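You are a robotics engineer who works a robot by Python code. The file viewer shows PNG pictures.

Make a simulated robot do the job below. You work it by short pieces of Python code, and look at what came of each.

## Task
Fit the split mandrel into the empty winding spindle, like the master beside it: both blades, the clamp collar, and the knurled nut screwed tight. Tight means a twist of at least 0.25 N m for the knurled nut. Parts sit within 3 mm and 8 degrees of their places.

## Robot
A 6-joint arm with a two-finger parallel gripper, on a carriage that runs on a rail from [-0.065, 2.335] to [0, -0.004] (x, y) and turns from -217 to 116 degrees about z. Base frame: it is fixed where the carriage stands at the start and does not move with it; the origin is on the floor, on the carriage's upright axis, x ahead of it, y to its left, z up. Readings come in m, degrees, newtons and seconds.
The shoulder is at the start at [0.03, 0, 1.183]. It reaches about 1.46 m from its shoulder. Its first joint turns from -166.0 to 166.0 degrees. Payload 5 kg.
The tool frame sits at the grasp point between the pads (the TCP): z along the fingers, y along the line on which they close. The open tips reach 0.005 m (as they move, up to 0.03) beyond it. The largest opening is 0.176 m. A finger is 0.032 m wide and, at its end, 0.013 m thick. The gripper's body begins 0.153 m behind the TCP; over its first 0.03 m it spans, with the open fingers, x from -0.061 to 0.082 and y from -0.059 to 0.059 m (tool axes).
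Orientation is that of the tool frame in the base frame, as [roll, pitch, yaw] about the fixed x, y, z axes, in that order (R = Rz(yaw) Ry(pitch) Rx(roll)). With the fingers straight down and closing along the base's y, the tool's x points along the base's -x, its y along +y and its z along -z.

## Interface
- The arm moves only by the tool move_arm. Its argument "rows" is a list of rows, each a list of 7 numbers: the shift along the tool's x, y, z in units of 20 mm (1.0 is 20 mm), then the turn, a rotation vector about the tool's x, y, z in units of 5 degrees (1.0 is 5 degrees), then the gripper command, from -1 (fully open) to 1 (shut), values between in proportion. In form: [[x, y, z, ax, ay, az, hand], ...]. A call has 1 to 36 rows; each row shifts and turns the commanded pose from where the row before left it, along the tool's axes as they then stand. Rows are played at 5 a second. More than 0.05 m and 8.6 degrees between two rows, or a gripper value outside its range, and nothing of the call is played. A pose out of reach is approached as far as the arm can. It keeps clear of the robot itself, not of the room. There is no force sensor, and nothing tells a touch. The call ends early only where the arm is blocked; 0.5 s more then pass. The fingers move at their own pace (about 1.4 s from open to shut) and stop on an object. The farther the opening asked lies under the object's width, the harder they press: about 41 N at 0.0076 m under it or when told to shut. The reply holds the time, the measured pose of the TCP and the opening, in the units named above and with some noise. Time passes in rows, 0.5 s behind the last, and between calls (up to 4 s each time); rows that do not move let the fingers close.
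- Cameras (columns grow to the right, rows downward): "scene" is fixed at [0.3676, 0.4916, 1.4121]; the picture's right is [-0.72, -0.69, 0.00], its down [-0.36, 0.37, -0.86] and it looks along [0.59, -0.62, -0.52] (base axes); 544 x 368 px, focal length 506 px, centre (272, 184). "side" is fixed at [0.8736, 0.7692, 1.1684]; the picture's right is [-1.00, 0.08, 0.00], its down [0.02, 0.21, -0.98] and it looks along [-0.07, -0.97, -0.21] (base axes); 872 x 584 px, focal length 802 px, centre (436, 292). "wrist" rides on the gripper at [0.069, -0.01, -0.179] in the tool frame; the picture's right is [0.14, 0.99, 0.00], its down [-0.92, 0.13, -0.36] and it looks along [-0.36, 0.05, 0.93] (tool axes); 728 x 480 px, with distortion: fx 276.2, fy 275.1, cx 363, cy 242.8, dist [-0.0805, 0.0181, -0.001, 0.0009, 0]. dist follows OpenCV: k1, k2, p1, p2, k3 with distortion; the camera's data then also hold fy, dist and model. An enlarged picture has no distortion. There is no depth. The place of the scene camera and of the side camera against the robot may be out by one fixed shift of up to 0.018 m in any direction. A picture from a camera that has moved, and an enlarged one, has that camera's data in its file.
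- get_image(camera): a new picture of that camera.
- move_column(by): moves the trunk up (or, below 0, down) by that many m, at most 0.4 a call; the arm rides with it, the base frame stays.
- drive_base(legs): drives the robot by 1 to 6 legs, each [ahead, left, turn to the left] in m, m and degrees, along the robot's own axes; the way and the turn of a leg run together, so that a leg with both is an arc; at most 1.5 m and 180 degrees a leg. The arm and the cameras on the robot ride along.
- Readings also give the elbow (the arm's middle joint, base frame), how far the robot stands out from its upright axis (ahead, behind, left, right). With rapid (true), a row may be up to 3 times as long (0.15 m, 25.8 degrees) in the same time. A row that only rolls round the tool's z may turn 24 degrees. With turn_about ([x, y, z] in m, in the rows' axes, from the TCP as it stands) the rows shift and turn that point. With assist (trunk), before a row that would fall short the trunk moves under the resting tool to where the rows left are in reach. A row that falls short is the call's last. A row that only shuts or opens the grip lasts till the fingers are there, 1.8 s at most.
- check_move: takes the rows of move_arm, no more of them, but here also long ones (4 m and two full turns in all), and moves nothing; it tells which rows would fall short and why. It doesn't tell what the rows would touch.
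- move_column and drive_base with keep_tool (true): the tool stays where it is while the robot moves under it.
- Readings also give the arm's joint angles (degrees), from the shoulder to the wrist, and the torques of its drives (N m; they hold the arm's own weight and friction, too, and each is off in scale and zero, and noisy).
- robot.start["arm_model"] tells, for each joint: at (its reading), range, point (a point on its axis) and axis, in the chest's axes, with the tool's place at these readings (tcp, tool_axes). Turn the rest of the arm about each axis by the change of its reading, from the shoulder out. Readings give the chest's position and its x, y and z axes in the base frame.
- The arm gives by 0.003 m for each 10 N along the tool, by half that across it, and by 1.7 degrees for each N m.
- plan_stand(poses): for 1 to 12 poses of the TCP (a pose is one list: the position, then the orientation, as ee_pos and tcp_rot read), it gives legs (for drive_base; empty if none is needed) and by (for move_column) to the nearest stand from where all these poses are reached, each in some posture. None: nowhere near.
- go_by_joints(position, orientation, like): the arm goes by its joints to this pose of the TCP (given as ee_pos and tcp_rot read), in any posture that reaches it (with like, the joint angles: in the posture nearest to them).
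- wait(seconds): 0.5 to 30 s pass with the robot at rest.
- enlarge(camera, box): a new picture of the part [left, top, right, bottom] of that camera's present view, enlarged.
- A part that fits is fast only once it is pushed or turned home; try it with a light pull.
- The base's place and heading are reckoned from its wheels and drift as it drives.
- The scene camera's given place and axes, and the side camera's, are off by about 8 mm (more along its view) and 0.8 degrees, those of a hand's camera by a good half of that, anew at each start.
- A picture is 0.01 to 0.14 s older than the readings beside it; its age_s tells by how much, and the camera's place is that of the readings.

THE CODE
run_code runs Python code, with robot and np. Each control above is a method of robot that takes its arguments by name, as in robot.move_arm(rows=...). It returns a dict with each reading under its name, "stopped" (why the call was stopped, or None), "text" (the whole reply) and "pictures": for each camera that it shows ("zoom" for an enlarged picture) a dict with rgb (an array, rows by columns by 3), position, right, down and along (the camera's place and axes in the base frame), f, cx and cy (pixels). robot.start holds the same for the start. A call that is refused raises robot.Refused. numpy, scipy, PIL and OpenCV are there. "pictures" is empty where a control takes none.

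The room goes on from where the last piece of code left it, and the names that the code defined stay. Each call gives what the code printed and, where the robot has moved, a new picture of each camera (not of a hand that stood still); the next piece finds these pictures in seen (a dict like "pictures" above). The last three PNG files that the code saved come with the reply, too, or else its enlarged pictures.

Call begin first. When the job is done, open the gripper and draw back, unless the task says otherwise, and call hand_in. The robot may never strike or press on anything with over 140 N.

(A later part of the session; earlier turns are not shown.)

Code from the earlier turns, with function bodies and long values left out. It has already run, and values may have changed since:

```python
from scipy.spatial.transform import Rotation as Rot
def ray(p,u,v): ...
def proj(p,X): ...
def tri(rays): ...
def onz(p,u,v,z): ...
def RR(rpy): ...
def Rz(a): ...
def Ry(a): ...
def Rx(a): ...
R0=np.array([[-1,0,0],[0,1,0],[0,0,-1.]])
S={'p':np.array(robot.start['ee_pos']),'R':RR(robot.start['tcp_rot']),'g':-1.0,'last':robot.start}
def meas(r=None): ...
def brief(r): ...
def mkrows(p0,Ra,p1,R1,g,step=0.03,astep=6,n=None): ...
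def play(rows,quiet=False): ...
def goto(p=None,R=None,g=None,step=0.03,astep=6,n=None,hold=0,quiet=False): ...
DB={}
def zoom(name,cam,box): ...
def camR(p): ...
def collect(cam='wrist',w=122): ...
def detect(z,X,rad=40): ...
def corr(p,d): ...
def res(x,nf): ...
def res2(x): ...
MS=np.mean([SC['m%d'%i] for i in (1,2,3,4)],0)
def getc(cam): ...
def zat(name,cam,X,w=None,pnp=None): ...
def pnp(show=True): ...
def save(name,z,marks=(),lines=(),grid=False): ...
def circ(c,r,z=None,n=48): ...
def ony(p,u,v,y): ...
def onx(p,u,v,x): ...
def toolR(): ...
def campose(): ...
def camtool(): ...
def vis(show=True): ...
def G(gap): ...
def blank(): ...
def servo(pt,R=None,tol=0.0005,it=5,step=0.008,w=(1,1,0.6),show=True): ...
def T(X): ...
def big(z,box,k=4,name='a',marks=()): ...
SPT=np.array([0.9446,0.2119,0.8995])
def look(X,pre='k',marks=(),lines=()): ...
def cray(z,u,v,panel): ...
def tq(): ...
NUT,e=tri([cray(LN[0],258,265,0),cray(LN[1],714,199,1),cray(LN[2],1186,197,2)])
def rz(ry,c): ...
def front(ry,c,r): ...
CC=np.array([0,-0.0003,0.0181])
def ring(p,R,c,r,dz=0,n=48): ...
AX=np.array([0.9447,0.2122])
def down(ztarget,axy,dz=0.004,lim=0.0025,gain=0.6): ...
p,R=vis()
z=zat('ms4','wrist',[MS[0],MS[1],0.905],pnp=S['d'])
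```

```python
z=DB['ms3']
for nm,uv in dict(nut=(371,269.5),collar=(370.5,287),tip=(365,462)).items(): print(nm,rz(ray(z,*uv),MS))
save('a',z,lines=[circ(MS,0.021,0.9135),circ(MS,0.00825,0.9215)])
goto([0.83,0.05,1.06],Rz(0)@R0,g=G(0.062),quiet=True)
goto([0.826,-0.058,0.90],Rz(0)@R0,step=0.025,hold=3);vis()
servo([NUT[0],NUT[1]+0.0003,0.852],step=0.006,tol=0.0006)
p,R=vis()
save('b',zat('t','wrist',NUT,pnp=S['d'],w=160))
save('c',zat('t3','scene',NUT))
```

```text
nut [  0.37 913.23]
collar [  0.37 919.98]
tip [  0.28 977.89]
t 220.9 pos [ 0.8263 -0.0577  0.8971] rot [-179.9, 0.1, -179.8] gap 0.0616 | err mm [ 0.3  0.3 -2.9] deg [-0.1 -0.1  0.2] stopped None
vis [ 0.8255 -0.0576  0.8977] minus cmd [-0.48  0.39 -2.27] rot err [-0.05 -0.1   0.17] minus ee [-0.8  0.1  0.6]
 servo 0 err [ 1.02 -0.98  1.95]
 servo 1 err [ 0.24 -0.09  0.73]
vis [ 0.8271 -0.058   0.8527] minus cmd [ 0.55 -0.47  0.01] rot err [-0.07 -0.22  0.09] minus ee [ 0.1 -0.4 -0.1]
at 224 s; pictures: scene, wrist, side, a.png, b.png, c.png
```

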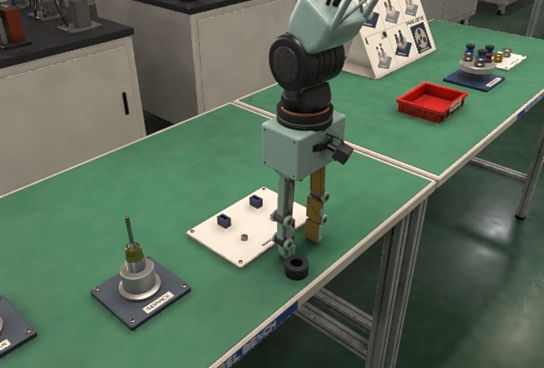

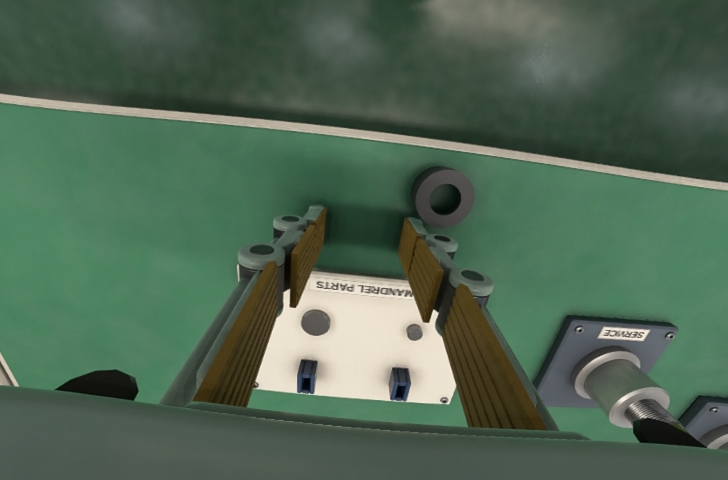

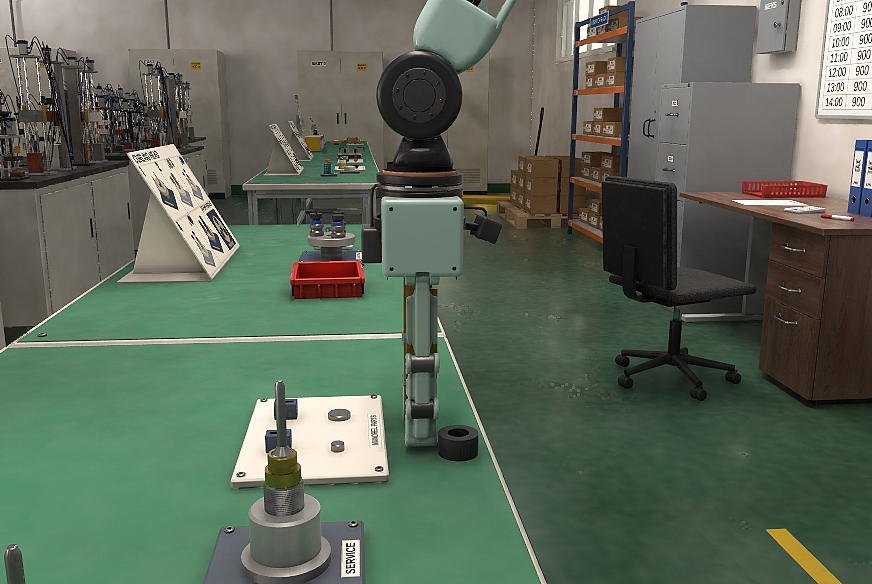

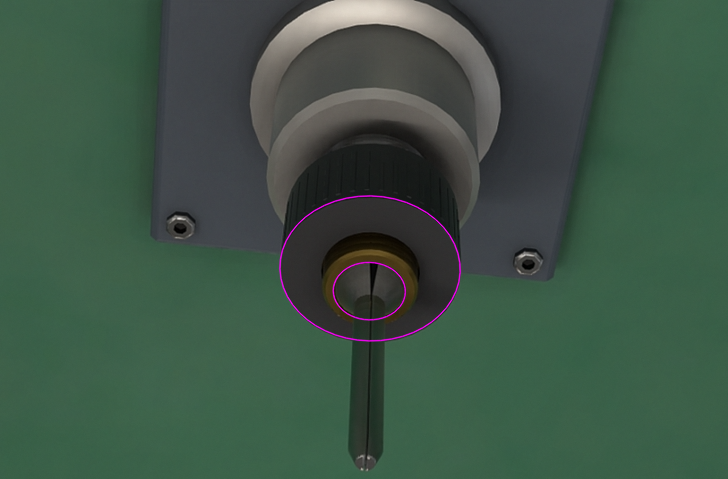

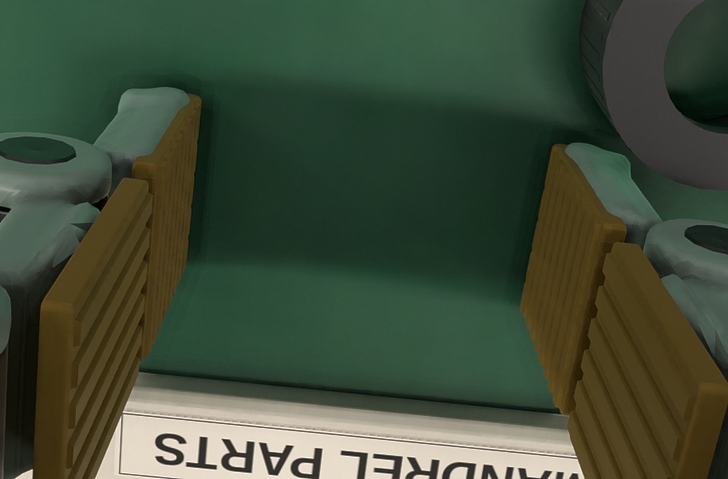

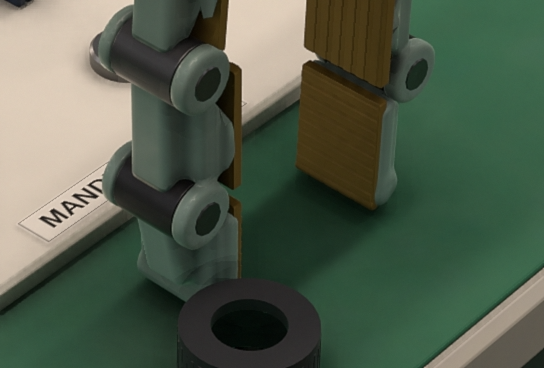

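```python
X,e=tri([ray(getc('wrist'),445,199),ray(getc('side'),458,432),ray(getc('scene'),296,262)]);print(X,e, X-NUT)
w,s_,c_=look(X,pre='n');LN=(w,s_,c_)
print(tq())
```

```text
[ 0.79   -0.0053  0.843 ] [0.0012083289372084877, 0.0001731666998131776, 0.0010613954740375307] [-0.0369  0.0529  0.0007]
[-1.47, -71.18, 5.15, -17.01, 0.06, 0.3, 0.28]
at 224 s; pictures: n.png
```

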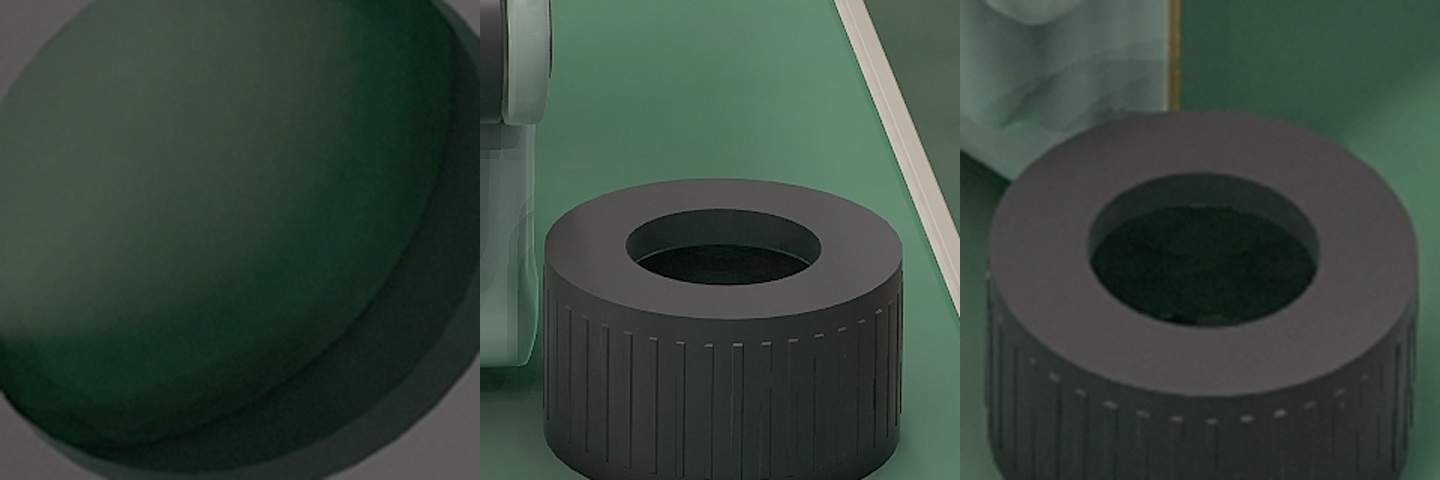

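```python
NUT2,e=tri([cray(LN[1],724,246,1),cray(LN[2],1204,249,2)]);print(NUT2,e)
goto(S['p']+[0.004,-0.004,0.006],step=0.003,quiet=True)
goto(S['p']+[0,0,0.055],step=0.01,quiet=True)
goto([NUT2[0],NUT2[1],0.905],step=0.012,hold=4);p,R=vis()
L=[circ(NUT2,0.0115),circ(NUT2,0.021)]
save('a',zat('t','wrist',NUT2,pnp=S['d'],w=160),lines=L)
save('b',zat('t3','side',NUT2),lines=L)
```

```text
[ 0.7897 -0.0053  0.8424] [2.7761293778080266e-05, 2.7761293777957917e-05]
t 228.8 pos [ 0.7919 -0.0059  0.9044] rot [-179.8, 0.2, -179.8] gap 0.0616 | err mm [ 2.2 -0.6 -0.6] deg [-0.2 -0.2  0.2] stopped None
vis [ 0.7906 -0.0058  0.9046] minus cmd [ 0.89 -0.52 -0.44] rot err [-0.09 -0.15  0.17] minus ee [-1.3  0.1  0.2]
at 229 s; pictures: scene, wrist, side, a.png, b.png
```

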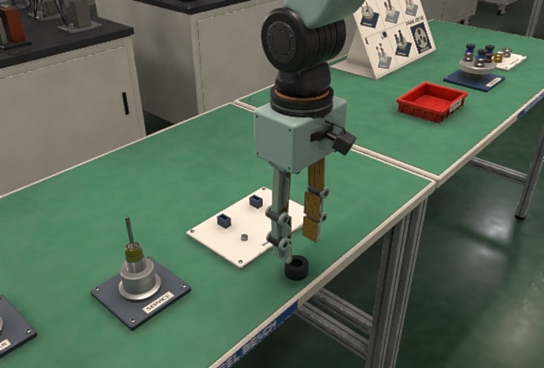

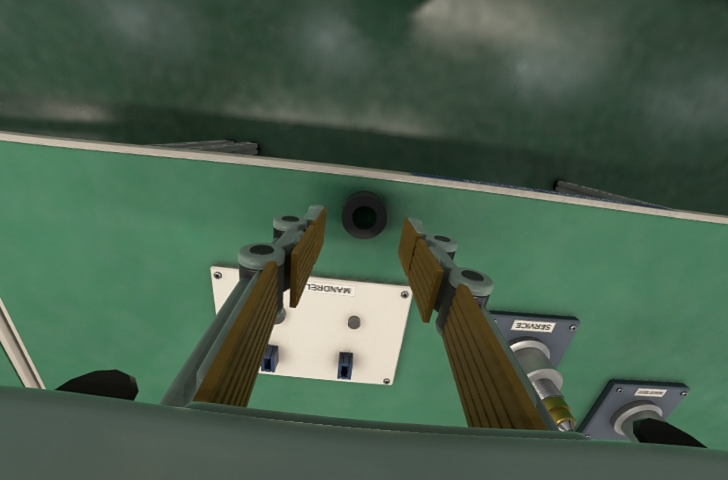

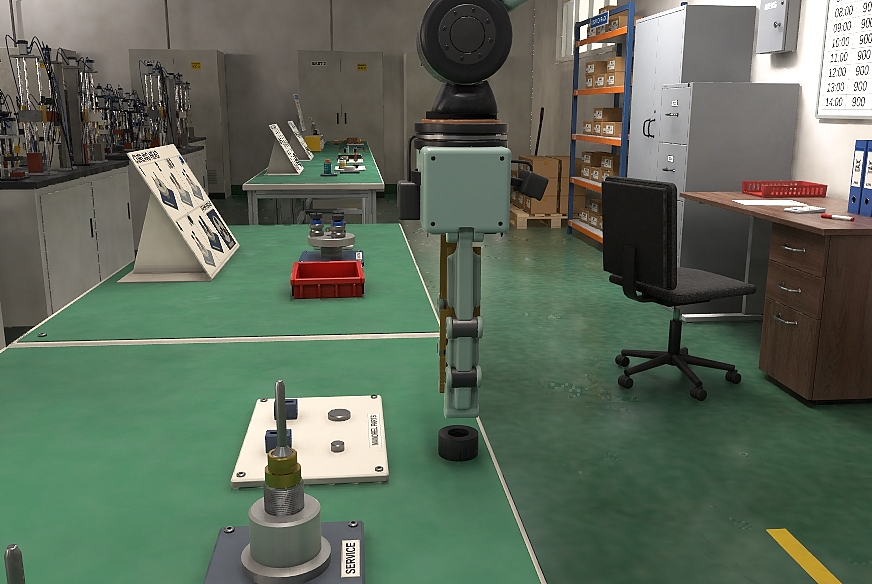

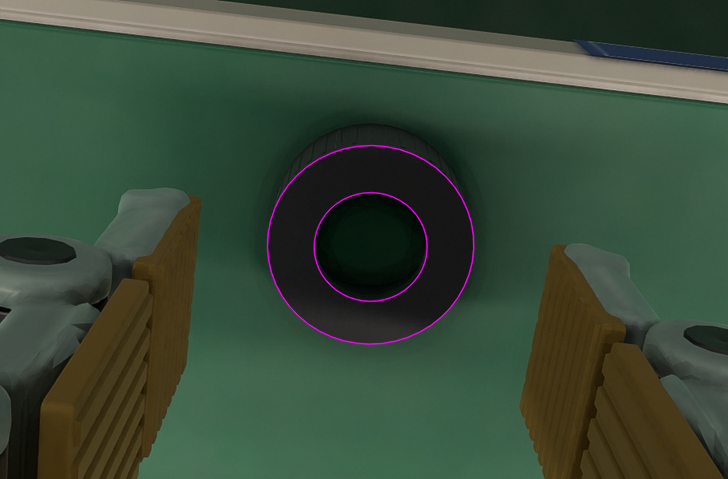

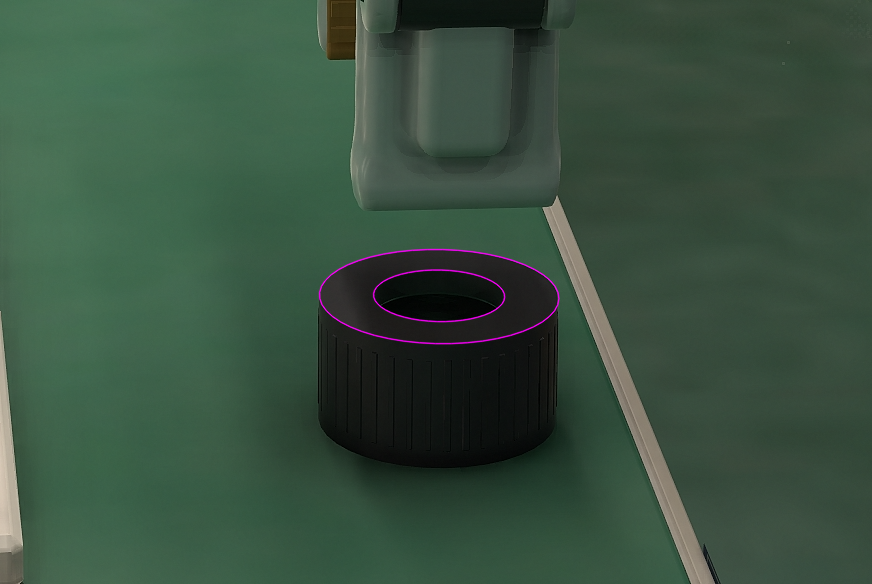

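```python
servo([NUT2[0],NUT2[1]+0.0002,0.8525],step=0.006,tol=0.0005)
p,R=vis()
save('a',zat('t','wrist',NUT2,pnp=S['d'],w=160),lines=L)
```

```text
servo 0 err [-1.78  1.34 -0.79]
 servo 1 err [0.3  0.54 0.28]
 servo 2 err [ 0.68  0.12 -0.24]
 servo 3 err [ 0.65  0.14 -0.18]
 servo 4 err [-0.1  -0.54 -0.16]
vis [ 0.7896 -0.0057  0.8523] minus cmd [ 0.67  0.63 -1.37] rot err [-0.06 -0.15  0.17] minus ee [ 0.1  0.2 -0.4]
at 235 s; pictures: scene, wrist, side, a.png
```

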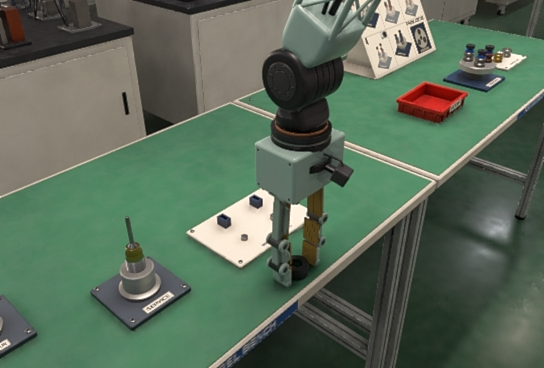

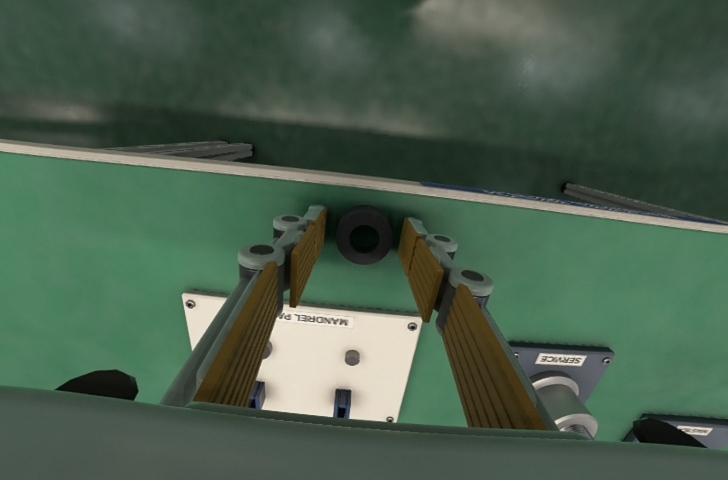

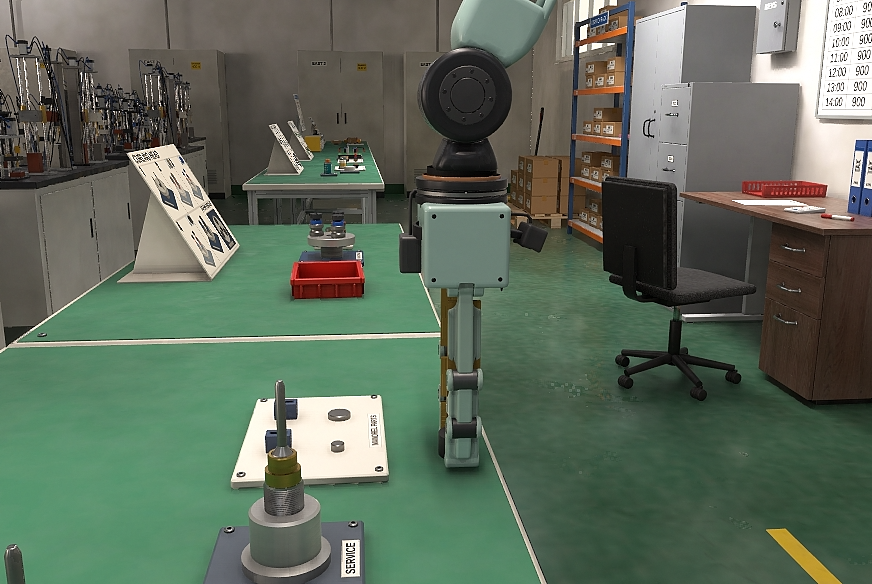

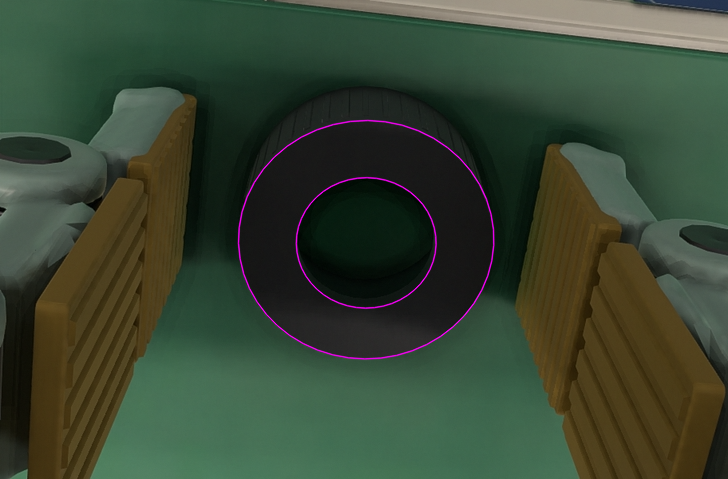

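```python
rows=[[0,0,0,0,0,0,G(g)] for g in (0.053,0.046,0.042,0.038,0.033)]+[[0,0,0,0,0,0,G(0.033)]]*2
play(rows)
goto(S['p']+[0.005,0,0.02],step=0.004,hold=1)
goto([0.85,0.03,0.96],step=0.015,hold=3);p,R=vis()
NC=np.array([-0.0001,-0.0002,0.0099])
L=[ring(p,R,NC,0.0115),ring(p,R,NC,0.021),ring(p,R,NC,0.021,0.0233)]
save('a',zat('t','wrist',p+R@NC,pnp=S['d']),lines=L)
save('b',zat('t2','side',p+R@NC),lines=L)
save('c',zat('t3','scene',p+R@NC),lines=L)
```

```text
t 237.7 pos [ 0.7895 -0.0058  0.8526] rot [-179.9, 0.2, -179.8] gap 0.0416 | err mm [ 0.5  0.5 -1.1] deg [-0.1 -0.2  0.2] stopped None
t 239.3 pos [ 0.7954 -0.0048  0.8722] rot [-179.9, 0.2, -179.9] gap 0.0416 | err mm [ 1.4  1.5 -1.5] deg [-0.1 -0.2  0.1] stopped None
t 241.6 pos [0.8511 0.0304 0.9596] rot [-179.9, 0.2, -179.9] gap 0.0416 | err mm [ 1.1  0.4 -0.4] deg [-0.1 -0.2  0.1] stopped None
vis [0.8506 0.0306 0.9591] minus cmd [ 0.62  0.55 -0.93] rot err [-0.07 -0.2   0.17] minus ee [-0.5  0.2 -0.5]
at 242 s; pictures: scene, wrist, side, a.png, b.png, c.png
```

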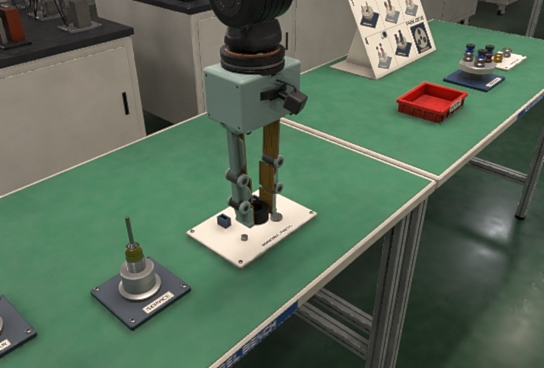

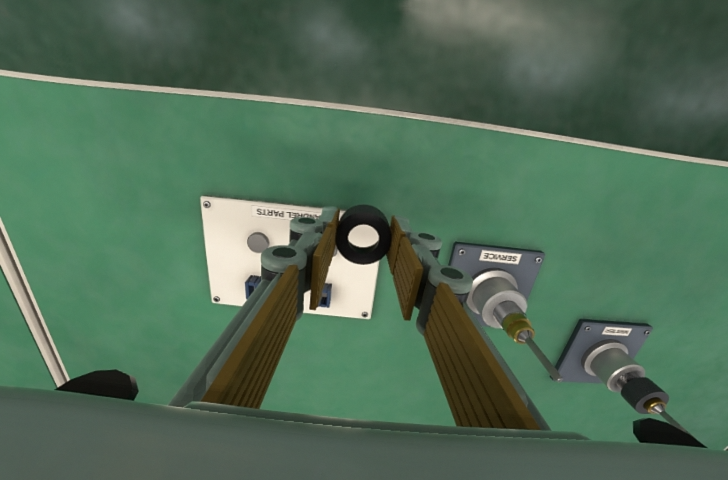

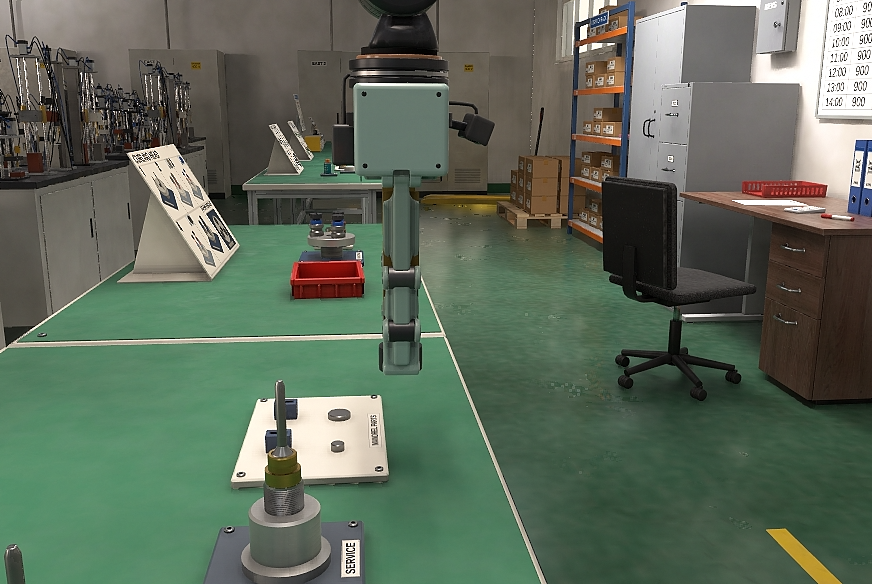

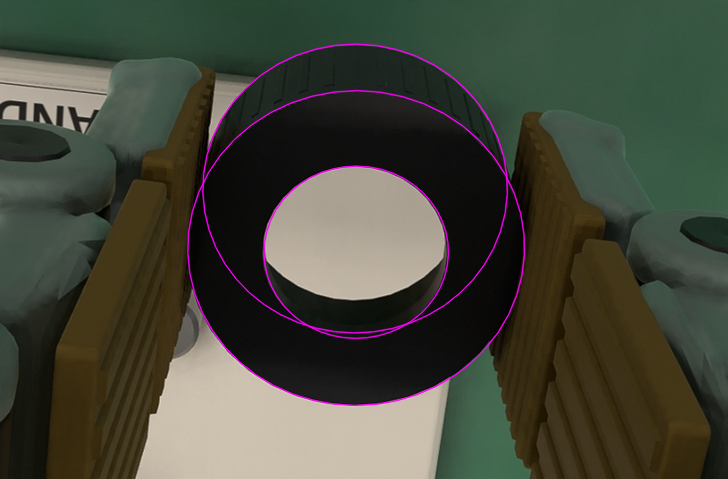

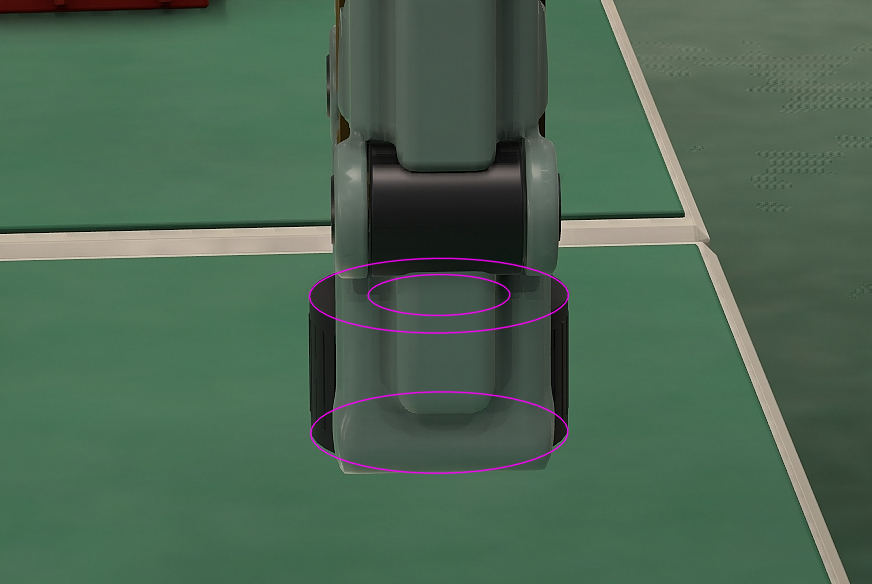

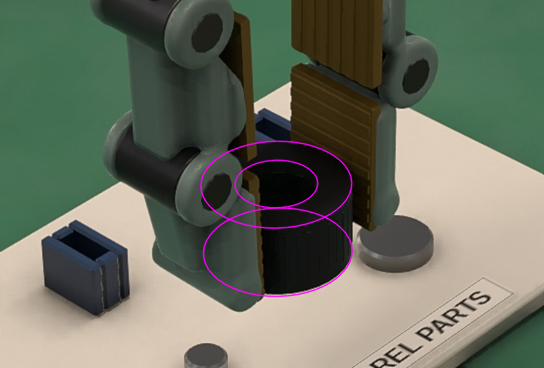

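```python
goto([0.86,0.06,1.045],step=0.02,quiet=True)
goto([0.9435,0.2125,1.04],Rz(90)@R0,step=0.02,hold=1);print(tq())
goto(R=Rz(178)@R0,astep=8,hold=2);print(tq())
for a in (170,160,150):
    goto(R=Rz(a)@R0,astep=3,hold=1,quiet=True);print(a,tq(),S['last']['tcp_rot'],S['last']['joint angles'][-1])
goto(R=Rz(178)@R0,astep=6,hold=2);print(tq())
AXN=np.array([0.9446,0.2119])
p,R=vis();off=(R@NC)[:2];print(off)
servo([*(AXN-off),1.02],it=2)
servo([*(AXN-off),0.962],step=0.006,it=3)
p,R=vis()
save('a',zat('t','wrist',p+R@NC,pnp=S['d']))
save('b',zat('t2','side',p+R@NC-[0,0,0.02]))
```

```text
t 246.6 pos [0.9432 0.2129 1.0397] rot [-179.7, 0.1, -90.2] gap 0.0416 | err mm [-0.3  0.4 -0.3] deg [ 0.1 -0.3 -0.2] stopped None
[-1.93, -78.09, 5.97, -25.19, -0.08, 0.39, 0.26]
t 249.4 pos [0.9432 0.2128 1.04  ] rot [-179.8, -0.1, -2.2] gap 0.0416 | err mm [-0.3  0.3  0. ] deg [ 0.2  -0.11 -0.2 ] stopped None
[-0.86, -78.91, 5.35, -26.45, 0.07, 0.28, 0.36]
170 [-1.71, -78.58, 5.44, -26.04, -0.06, 0.38, 0.31] [-179.9, -0.2, -9.8] -157.1
160 [-1.51, -78.39, 5.44, -26.19, -0.06, 0.35, 0.21] [-179.9, -0.2, -20.0] -146.8
150 [-1.45, -78.01, 5.46, -25.88, -0.03, 0.14, 0.28] [-180.0, 0.0, -30.1] -136.8
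t 254.5 pos [0.9443 0.2125 1.0389] rot [-180.0, 0.1, -2.4] gap 0.0416 | err mm [ 0.8  0.  -1.1] deg [ 0.   0.1 -0.4] stopped None
[-2.27, -78.42, 5.33, -26.33, -0.25, 0.33, 0.35]
vis [0.9445 0.2126 1.039 ] minus cmd [ 1.05  0.1  -1.04] rot err [-0.11  0.01 -0.25] minus ee [0.2 0.1 0.1]
[-0.0001  0.0002]
 servo 0 err [ 0.39 -0.21  0.52]
 servo 1 err [-0.29 -0.94  0.14]
 servo 0 err [ 0.24  0.53 -0.08]
 servo 1 err [-0.35 -0.21  0.04]
vis [0.9443 0.2115 0.962 ] minus cmd [ 0.94 -0.79 -0.49] rot err [-0.07 -0.04 -0.33] minus ee [-0.4 -0.6  1.1]
at 260 s; pictures: scene, wrist, side, a.png, b.png
```

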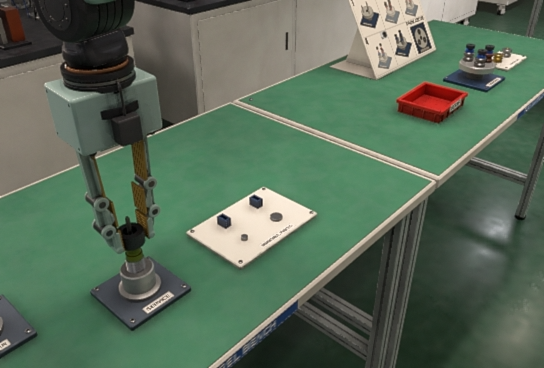

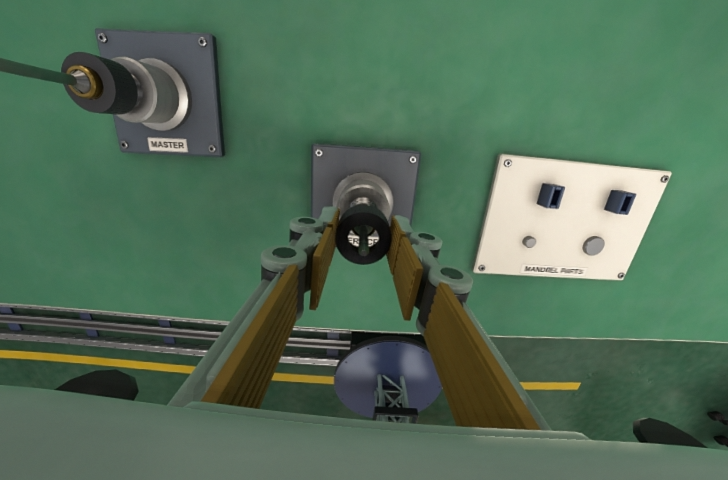

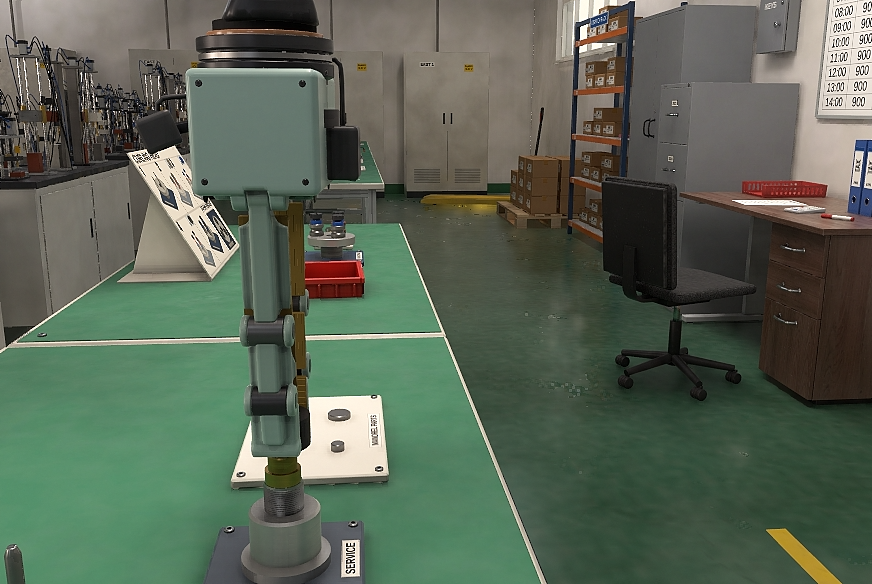

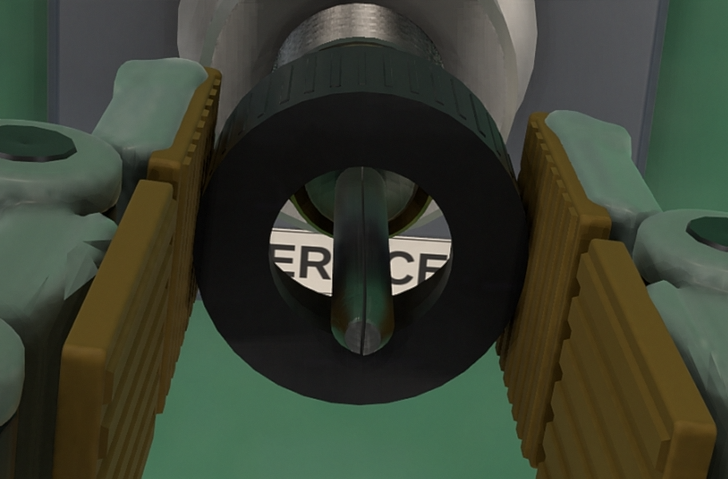

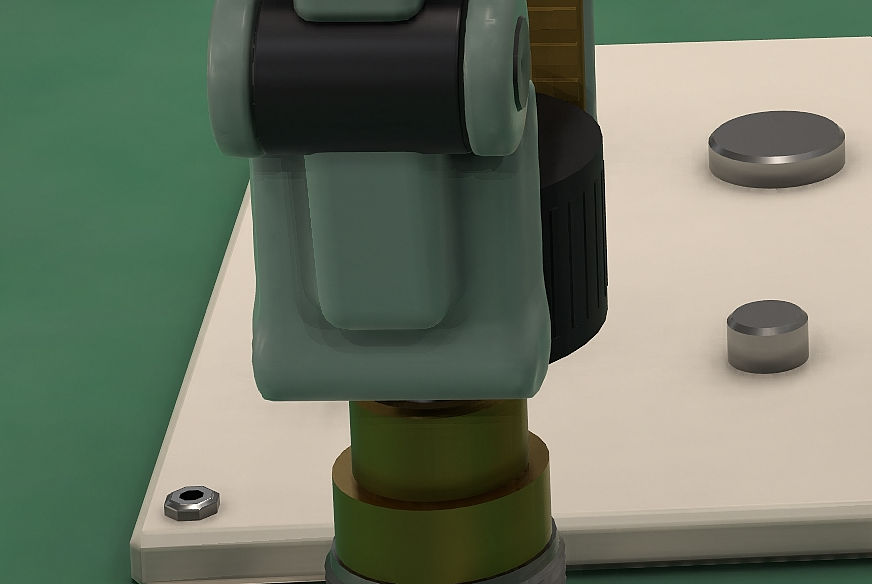

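```python
p,R=down(0.922,AXN-off,dz=0.003,lim=0.0014)
print('nut top',(p+R@NC))
L=[ring(p,R,NC,0.0115),ring(p,R,NC,0.021),ring(p,R,NC,0.021,0.0233)]
save('a',zat('t','wrist',p+R@NC,pnp=S['d']),lines=L[:2])
save('b',zat('t2','side',p+R@NC-[0,0,0.02]),lines=L[1:])
save('c',zat('t3','scene',p+R@NC-[0,0,0.01]))
```

```text
[0.9451 0.2123 0.9594] lag -0.2 [-0.1   0.02 -0.32] [-1.75, -80.44, 5.16, -23.83, -0.14, 0.15, 0.31]
[0.9447 0.2118 0.9566] lag 0.1 [-0.07 -0.01 -0.32] [-1.5, -79.78, 5.24, -24.68, -0.14, 0.43, 0.34]
[0.9448 0.2119 0.9535] lag -0.0 [-0.1   0.01 -0.32] [-1.59, -80.59, 5.77, -23.77, -0.02, 0.26, 0.38]
[0.9444 0.2116 0.9506] lag 0.1 [-0.08 -0.   -0.32] [-1.14, -80.52, 5.76, -24.2, -0.09, 0.3, 0.28]
[0.9448 0.2111 0.9474] lag -0.2 [-0.07 -0.04 -0.34] [-1.94, -80.31, 5.39, -24.31, -0.14, 0.39, 0.37]
[0.9449 0.2113 0.945 ] lag 0.4 [-0.08 -0.01 -0.32] [-1.19, -80.17, 5.25, -24.11, -0.1, 0.4, 0.37]
[0.9445 0.2119 0.9411] lag -0.4 [-0.07 -0.02 -0.33] [-1.7, -80.38, 5.8, -23.54, -0.17, 0.24, 0.34]
[0.9445 0.212  0.9387] lag 0.2 [-0.07 -0.01 -0.32] [-1.77, -80.36, 5.39, -24.21, -0.1, 0.42, 0.3]
[0.9445 0.212  0.9352] lag -0.3 [-0.07 -0.02 -0.32] [-1.52, -80.68, 5.64, -24.45, -0.11, 0.41, 0.34]
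[0.9452 0.2113 0.9321] lag -0.5 [-0.09 -0.04 -0.32] [-1.86, -81.18, 5.19, -24.01, -0.17, 0.4, 0.35]
[0.9448 0.2115 0.9301] lag 0.6 [-0.07 -0.11 -0.31] [-4.29, -76.86, 5.52, -21.31, 0.65, 1.19, 0.35]
[0.9448 0.2115 0.9301] lag 3.6 [-0.09 -0.13 -0.3 ] [-4.39, -73.65, 5.54, -19.04, 0.72, 0.69, 0.36]
resist
nut top [0.9448 0.2117 0.9202]
at 274 s; pictures: scene, wrist, side, a.png, b.png, c.png
```

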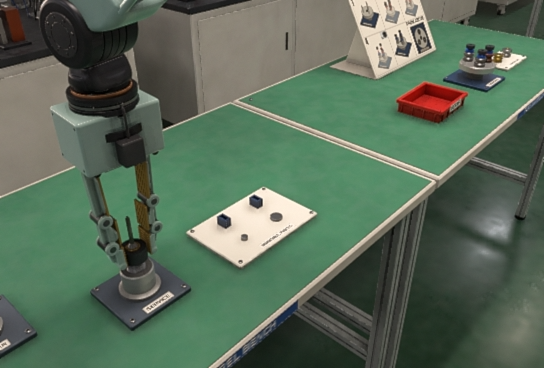

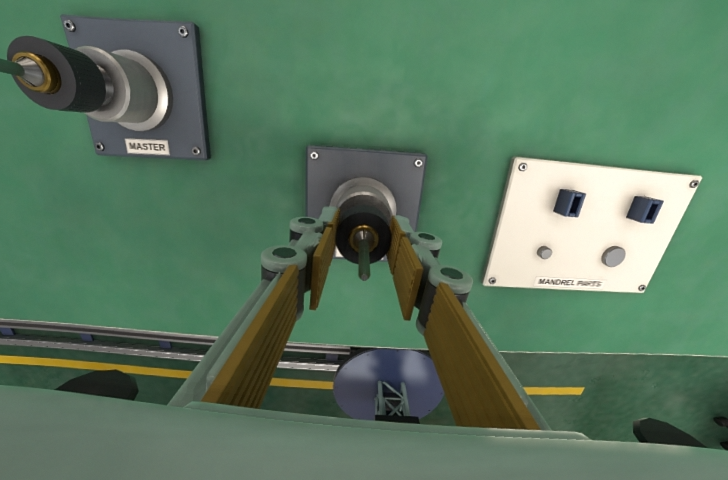

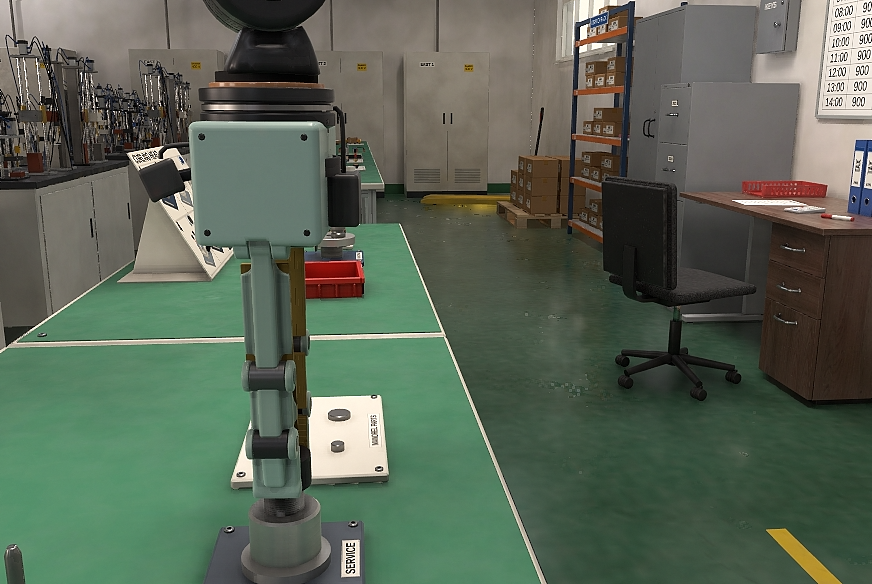

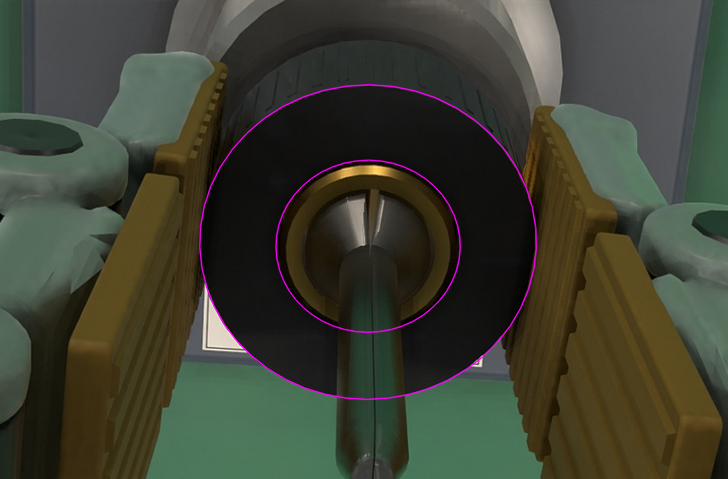

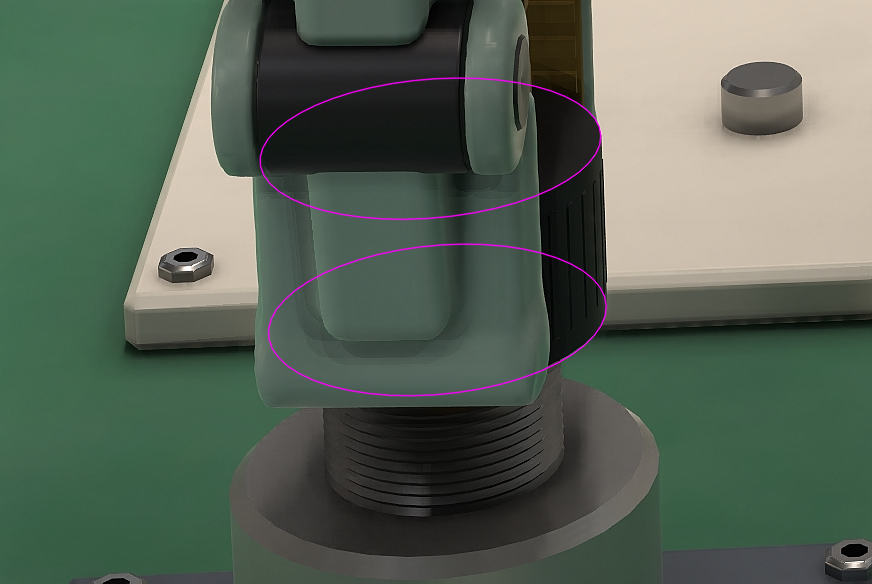

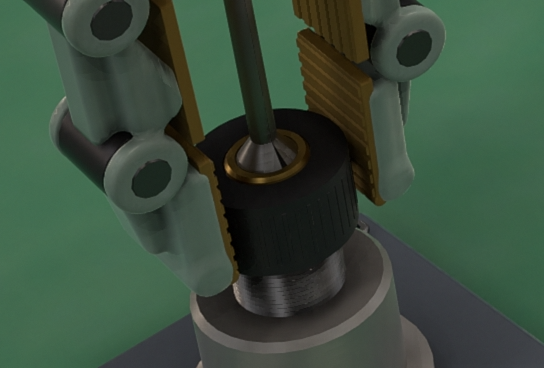

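```python
S['yaw']=178.0
def yawerr(R): return Rot.from_matrix(R@S['R'].T).as_rotvec(degrees=True)[2]
def turn(yend,da=15,press=0.002,tlim=0.35,astep=4):
    p,R=vis(False)
    while S['yaw']>yend+1e-6:
        S['yaw']=max(yend,S['yaw']-da)
        pc=S['p'].copy();pc[2]=p[2]-press
        goto(pc,Rz(S['yaw'])@R0,astep=astep,hold=1,quiet=True);p,R=vis(False)
        t=tq();print('yaw',S['yaw'],'p',np.round(p,4),'lag',np.round((p-S['p'])*1000,1),'yawlag %.2f'%yawerr(R),t,S['last']['finger_gap'])
        if abs(t[-1]-0.3)>tlim or yawerr(R)>1.2: print('resist');break
    return p,R
p,R=turn(58)
L=[ring(p,R,NC,0.0115),ring(p,R,NC,0.021),ring(p,R,NC,0.021,0.0233)]
save('a',zat('t','wrist',p+R@NC,pnp=S['d']),lines=L[:2])
save('b',zat('t2','side',p+R@NC-[0,0,0.01]))
```

```text
yaw 163.0 p [0.9447 0.2115 0.93  ] lag [ 1.5 -1.   1.9] yawlag 0.07 [-5.02, -75.47, 5.51, -19.23, 1.07, 0.6, 0.22] 0.0416
yaw 148.0 p [0.9445 0.2116 0.93  ] lag [ 1.3 -0.9  1.9] yawlag -0.02 [-4.92, -74.2, 5.27, -20.66, 1.59, 1.55, 0.1] 0.0416
yaw 133.0 p [0.9445 0.2116 0.9299] lag [ 1.3 -0.9  2. ] yawlag 0.12 [-3.65, -77.0, 5.47, -20.08, 0.42, 1.25, 0.27] 0.0416
yaw 118.0 p [0.9443 0.2116 0.9299] lag [ 1.1 -0.9  1.9] yawlag 0.11 [-2.27, -75.92, 5.2, -21.61, 0.89, 0.75, 0.06] 0.0416
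yaw 103.0 p [0.9444 0.2117 0.9298] lag [ 1.2 -0.8  2. ] yawlag 0.12 [-2.32, -76.84, 5.37, -22.23, 0.13, 0.26, 0.38] 0.0415
yaw 88.0 p [0.9442 0.2118 0.9297] lag [ 1.  -0.7  1.9] yawlag -0.04 [-4.1, -75.94, 5.47, -20.56, 1.05, 1.23, 0.38] 0.0415
yaw 73.0 p [0.9442 0.2118 0.9296] lag [ 1.  -0.7  1.9] yawlag -0.09 [-3.65, -74.2, 5.23, -19.12, 0.97, 0.95, 0.32] 0.0415
yaw 58 p [0.9442 0.212  0.9295] lag [ 1.  -0.5  2. ] yawlag -0.06 [-2.38, -74.39, 5.58, -20.59, 0.09, 0.25, 0.31] 0.0415
at 283 s; pictures: scene, wrist, side, a.png, b.png
```

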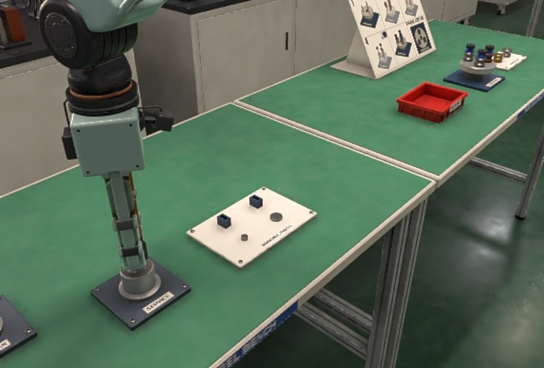

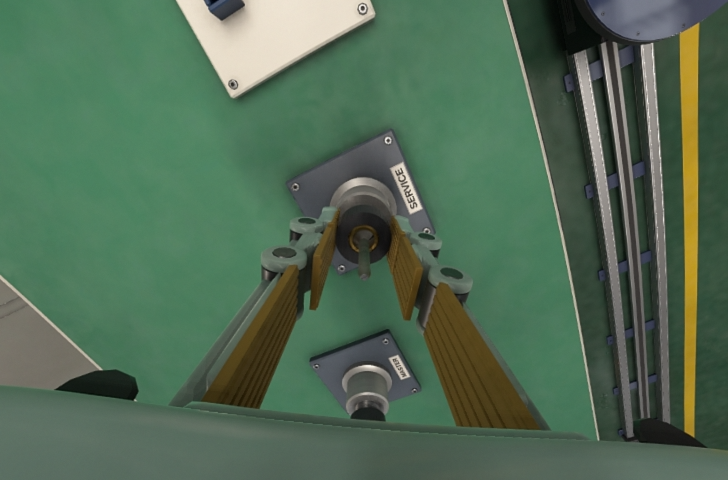

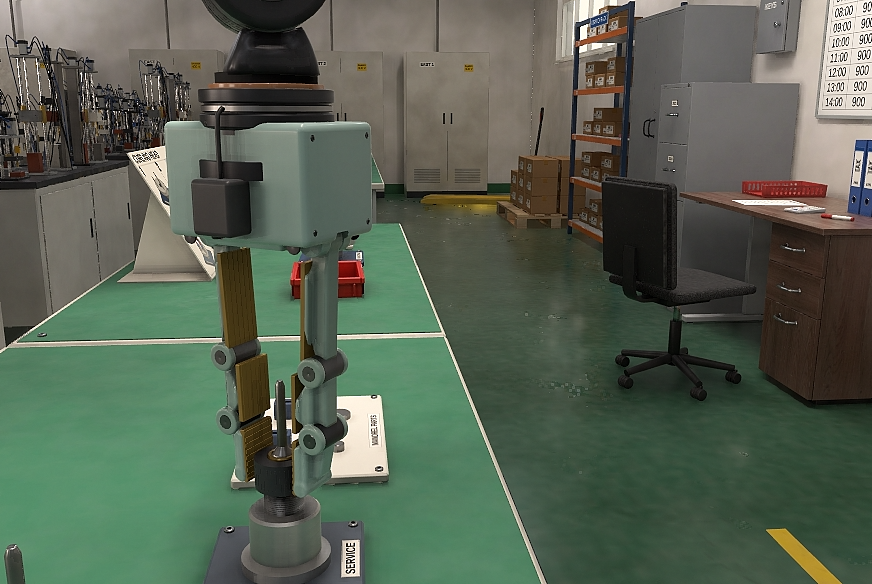

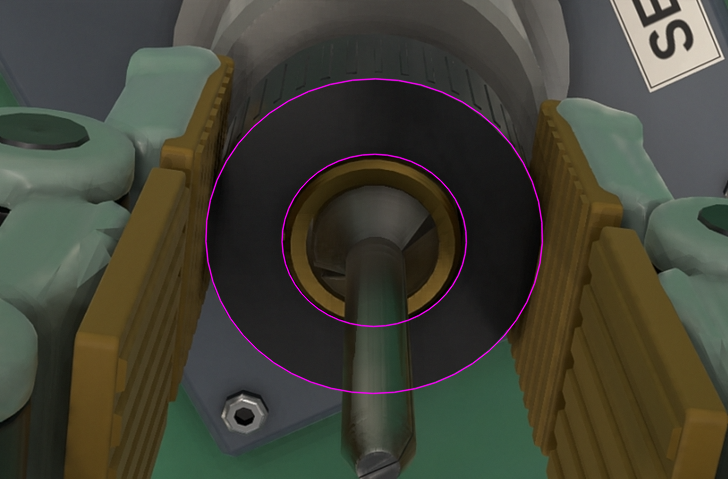

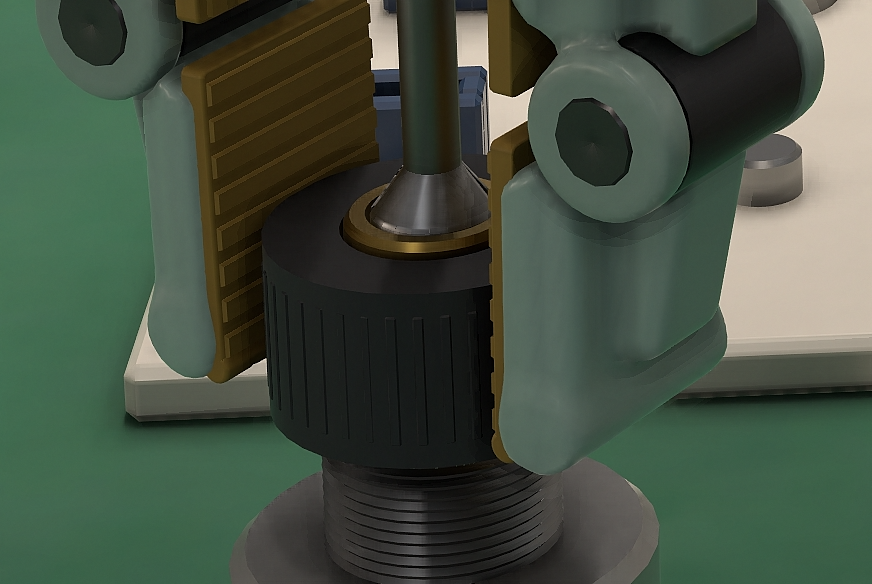

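```python
p,R=turn(-150,da=26,press=0.0015,astep=6.5)
print(S['last']['joint angles'])
save('b',zat('t2','side',p+R@NC-[0,0,0.01]))
```

```text
yaw 32 p [0.9443 0.2122 0.9295] lag [ 1.1 -0.3  1.5] yawlag 0.11 [-1.53, -79.03, 5.34, -22.59, 0.03, 0.53, 0.32] 0.0415
yaw 6 p [0.9443 0.2123 0.9294] lag [ 1.1 -0.2  1.4] yawlag -0.07 [-0.15, -78.33, 5.22, -19.83, -0.65, 1.95, 0.21] 0.0415
yaw -20 p [0.9445 0.2123 0.9293] lag [ 1.3 -0.1  1.4] yawlag 0.01 [0.24, -79.26, 5.46, -20.21, -0.47, 1.88, 0.19] 0.0415
yaw -46 p [0.9447 0.2124 0.9291] lag [ 1.5 -0.1  1.4] yawlag 0.21 [-4.79, -79.44, 5.74, -21.42, 0.61, 0.98, 0.2] 0.0415
yaw -72 p [0.945  0.2123 0.9292] lag [ 1.8 -0.2  1.5] yawlag -0.10 [-4.17, -78.72, 5.43, -21.71, 1.09, 2.08, 0.39] 0.0415
yaw -98 p [0.945  0.2121 0.9289] lag [ 1.8 -0.4  1.2] yawlag -0.26 [-3.31, -79.41, 5.41, -21.84, 1.09, 0.99, -0.05] 0.0415
yaw -124 p [0.9451 0.2119 0.929 ] lag [ 1.8 -0.6  1.6] yawlag -0.22 [-5.39, -79.32, 5.8, -21.77, 1.06, 0.99, 0.44] 0.0415
yaw -150 p [0.945  0.2118 0.928 ] lag [ 1.8 -0.7  0.5] yawlag -0.21 [-4.63, -78.75, 5.45, -22.04, 1.05, 1.49, 0.24] 0.0415
[-13.1, 53.8, 0.0, 76.4, -0.1, 49.9, 163.5]
at 292 s; pictures: scene, wrist, side, b.png
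```

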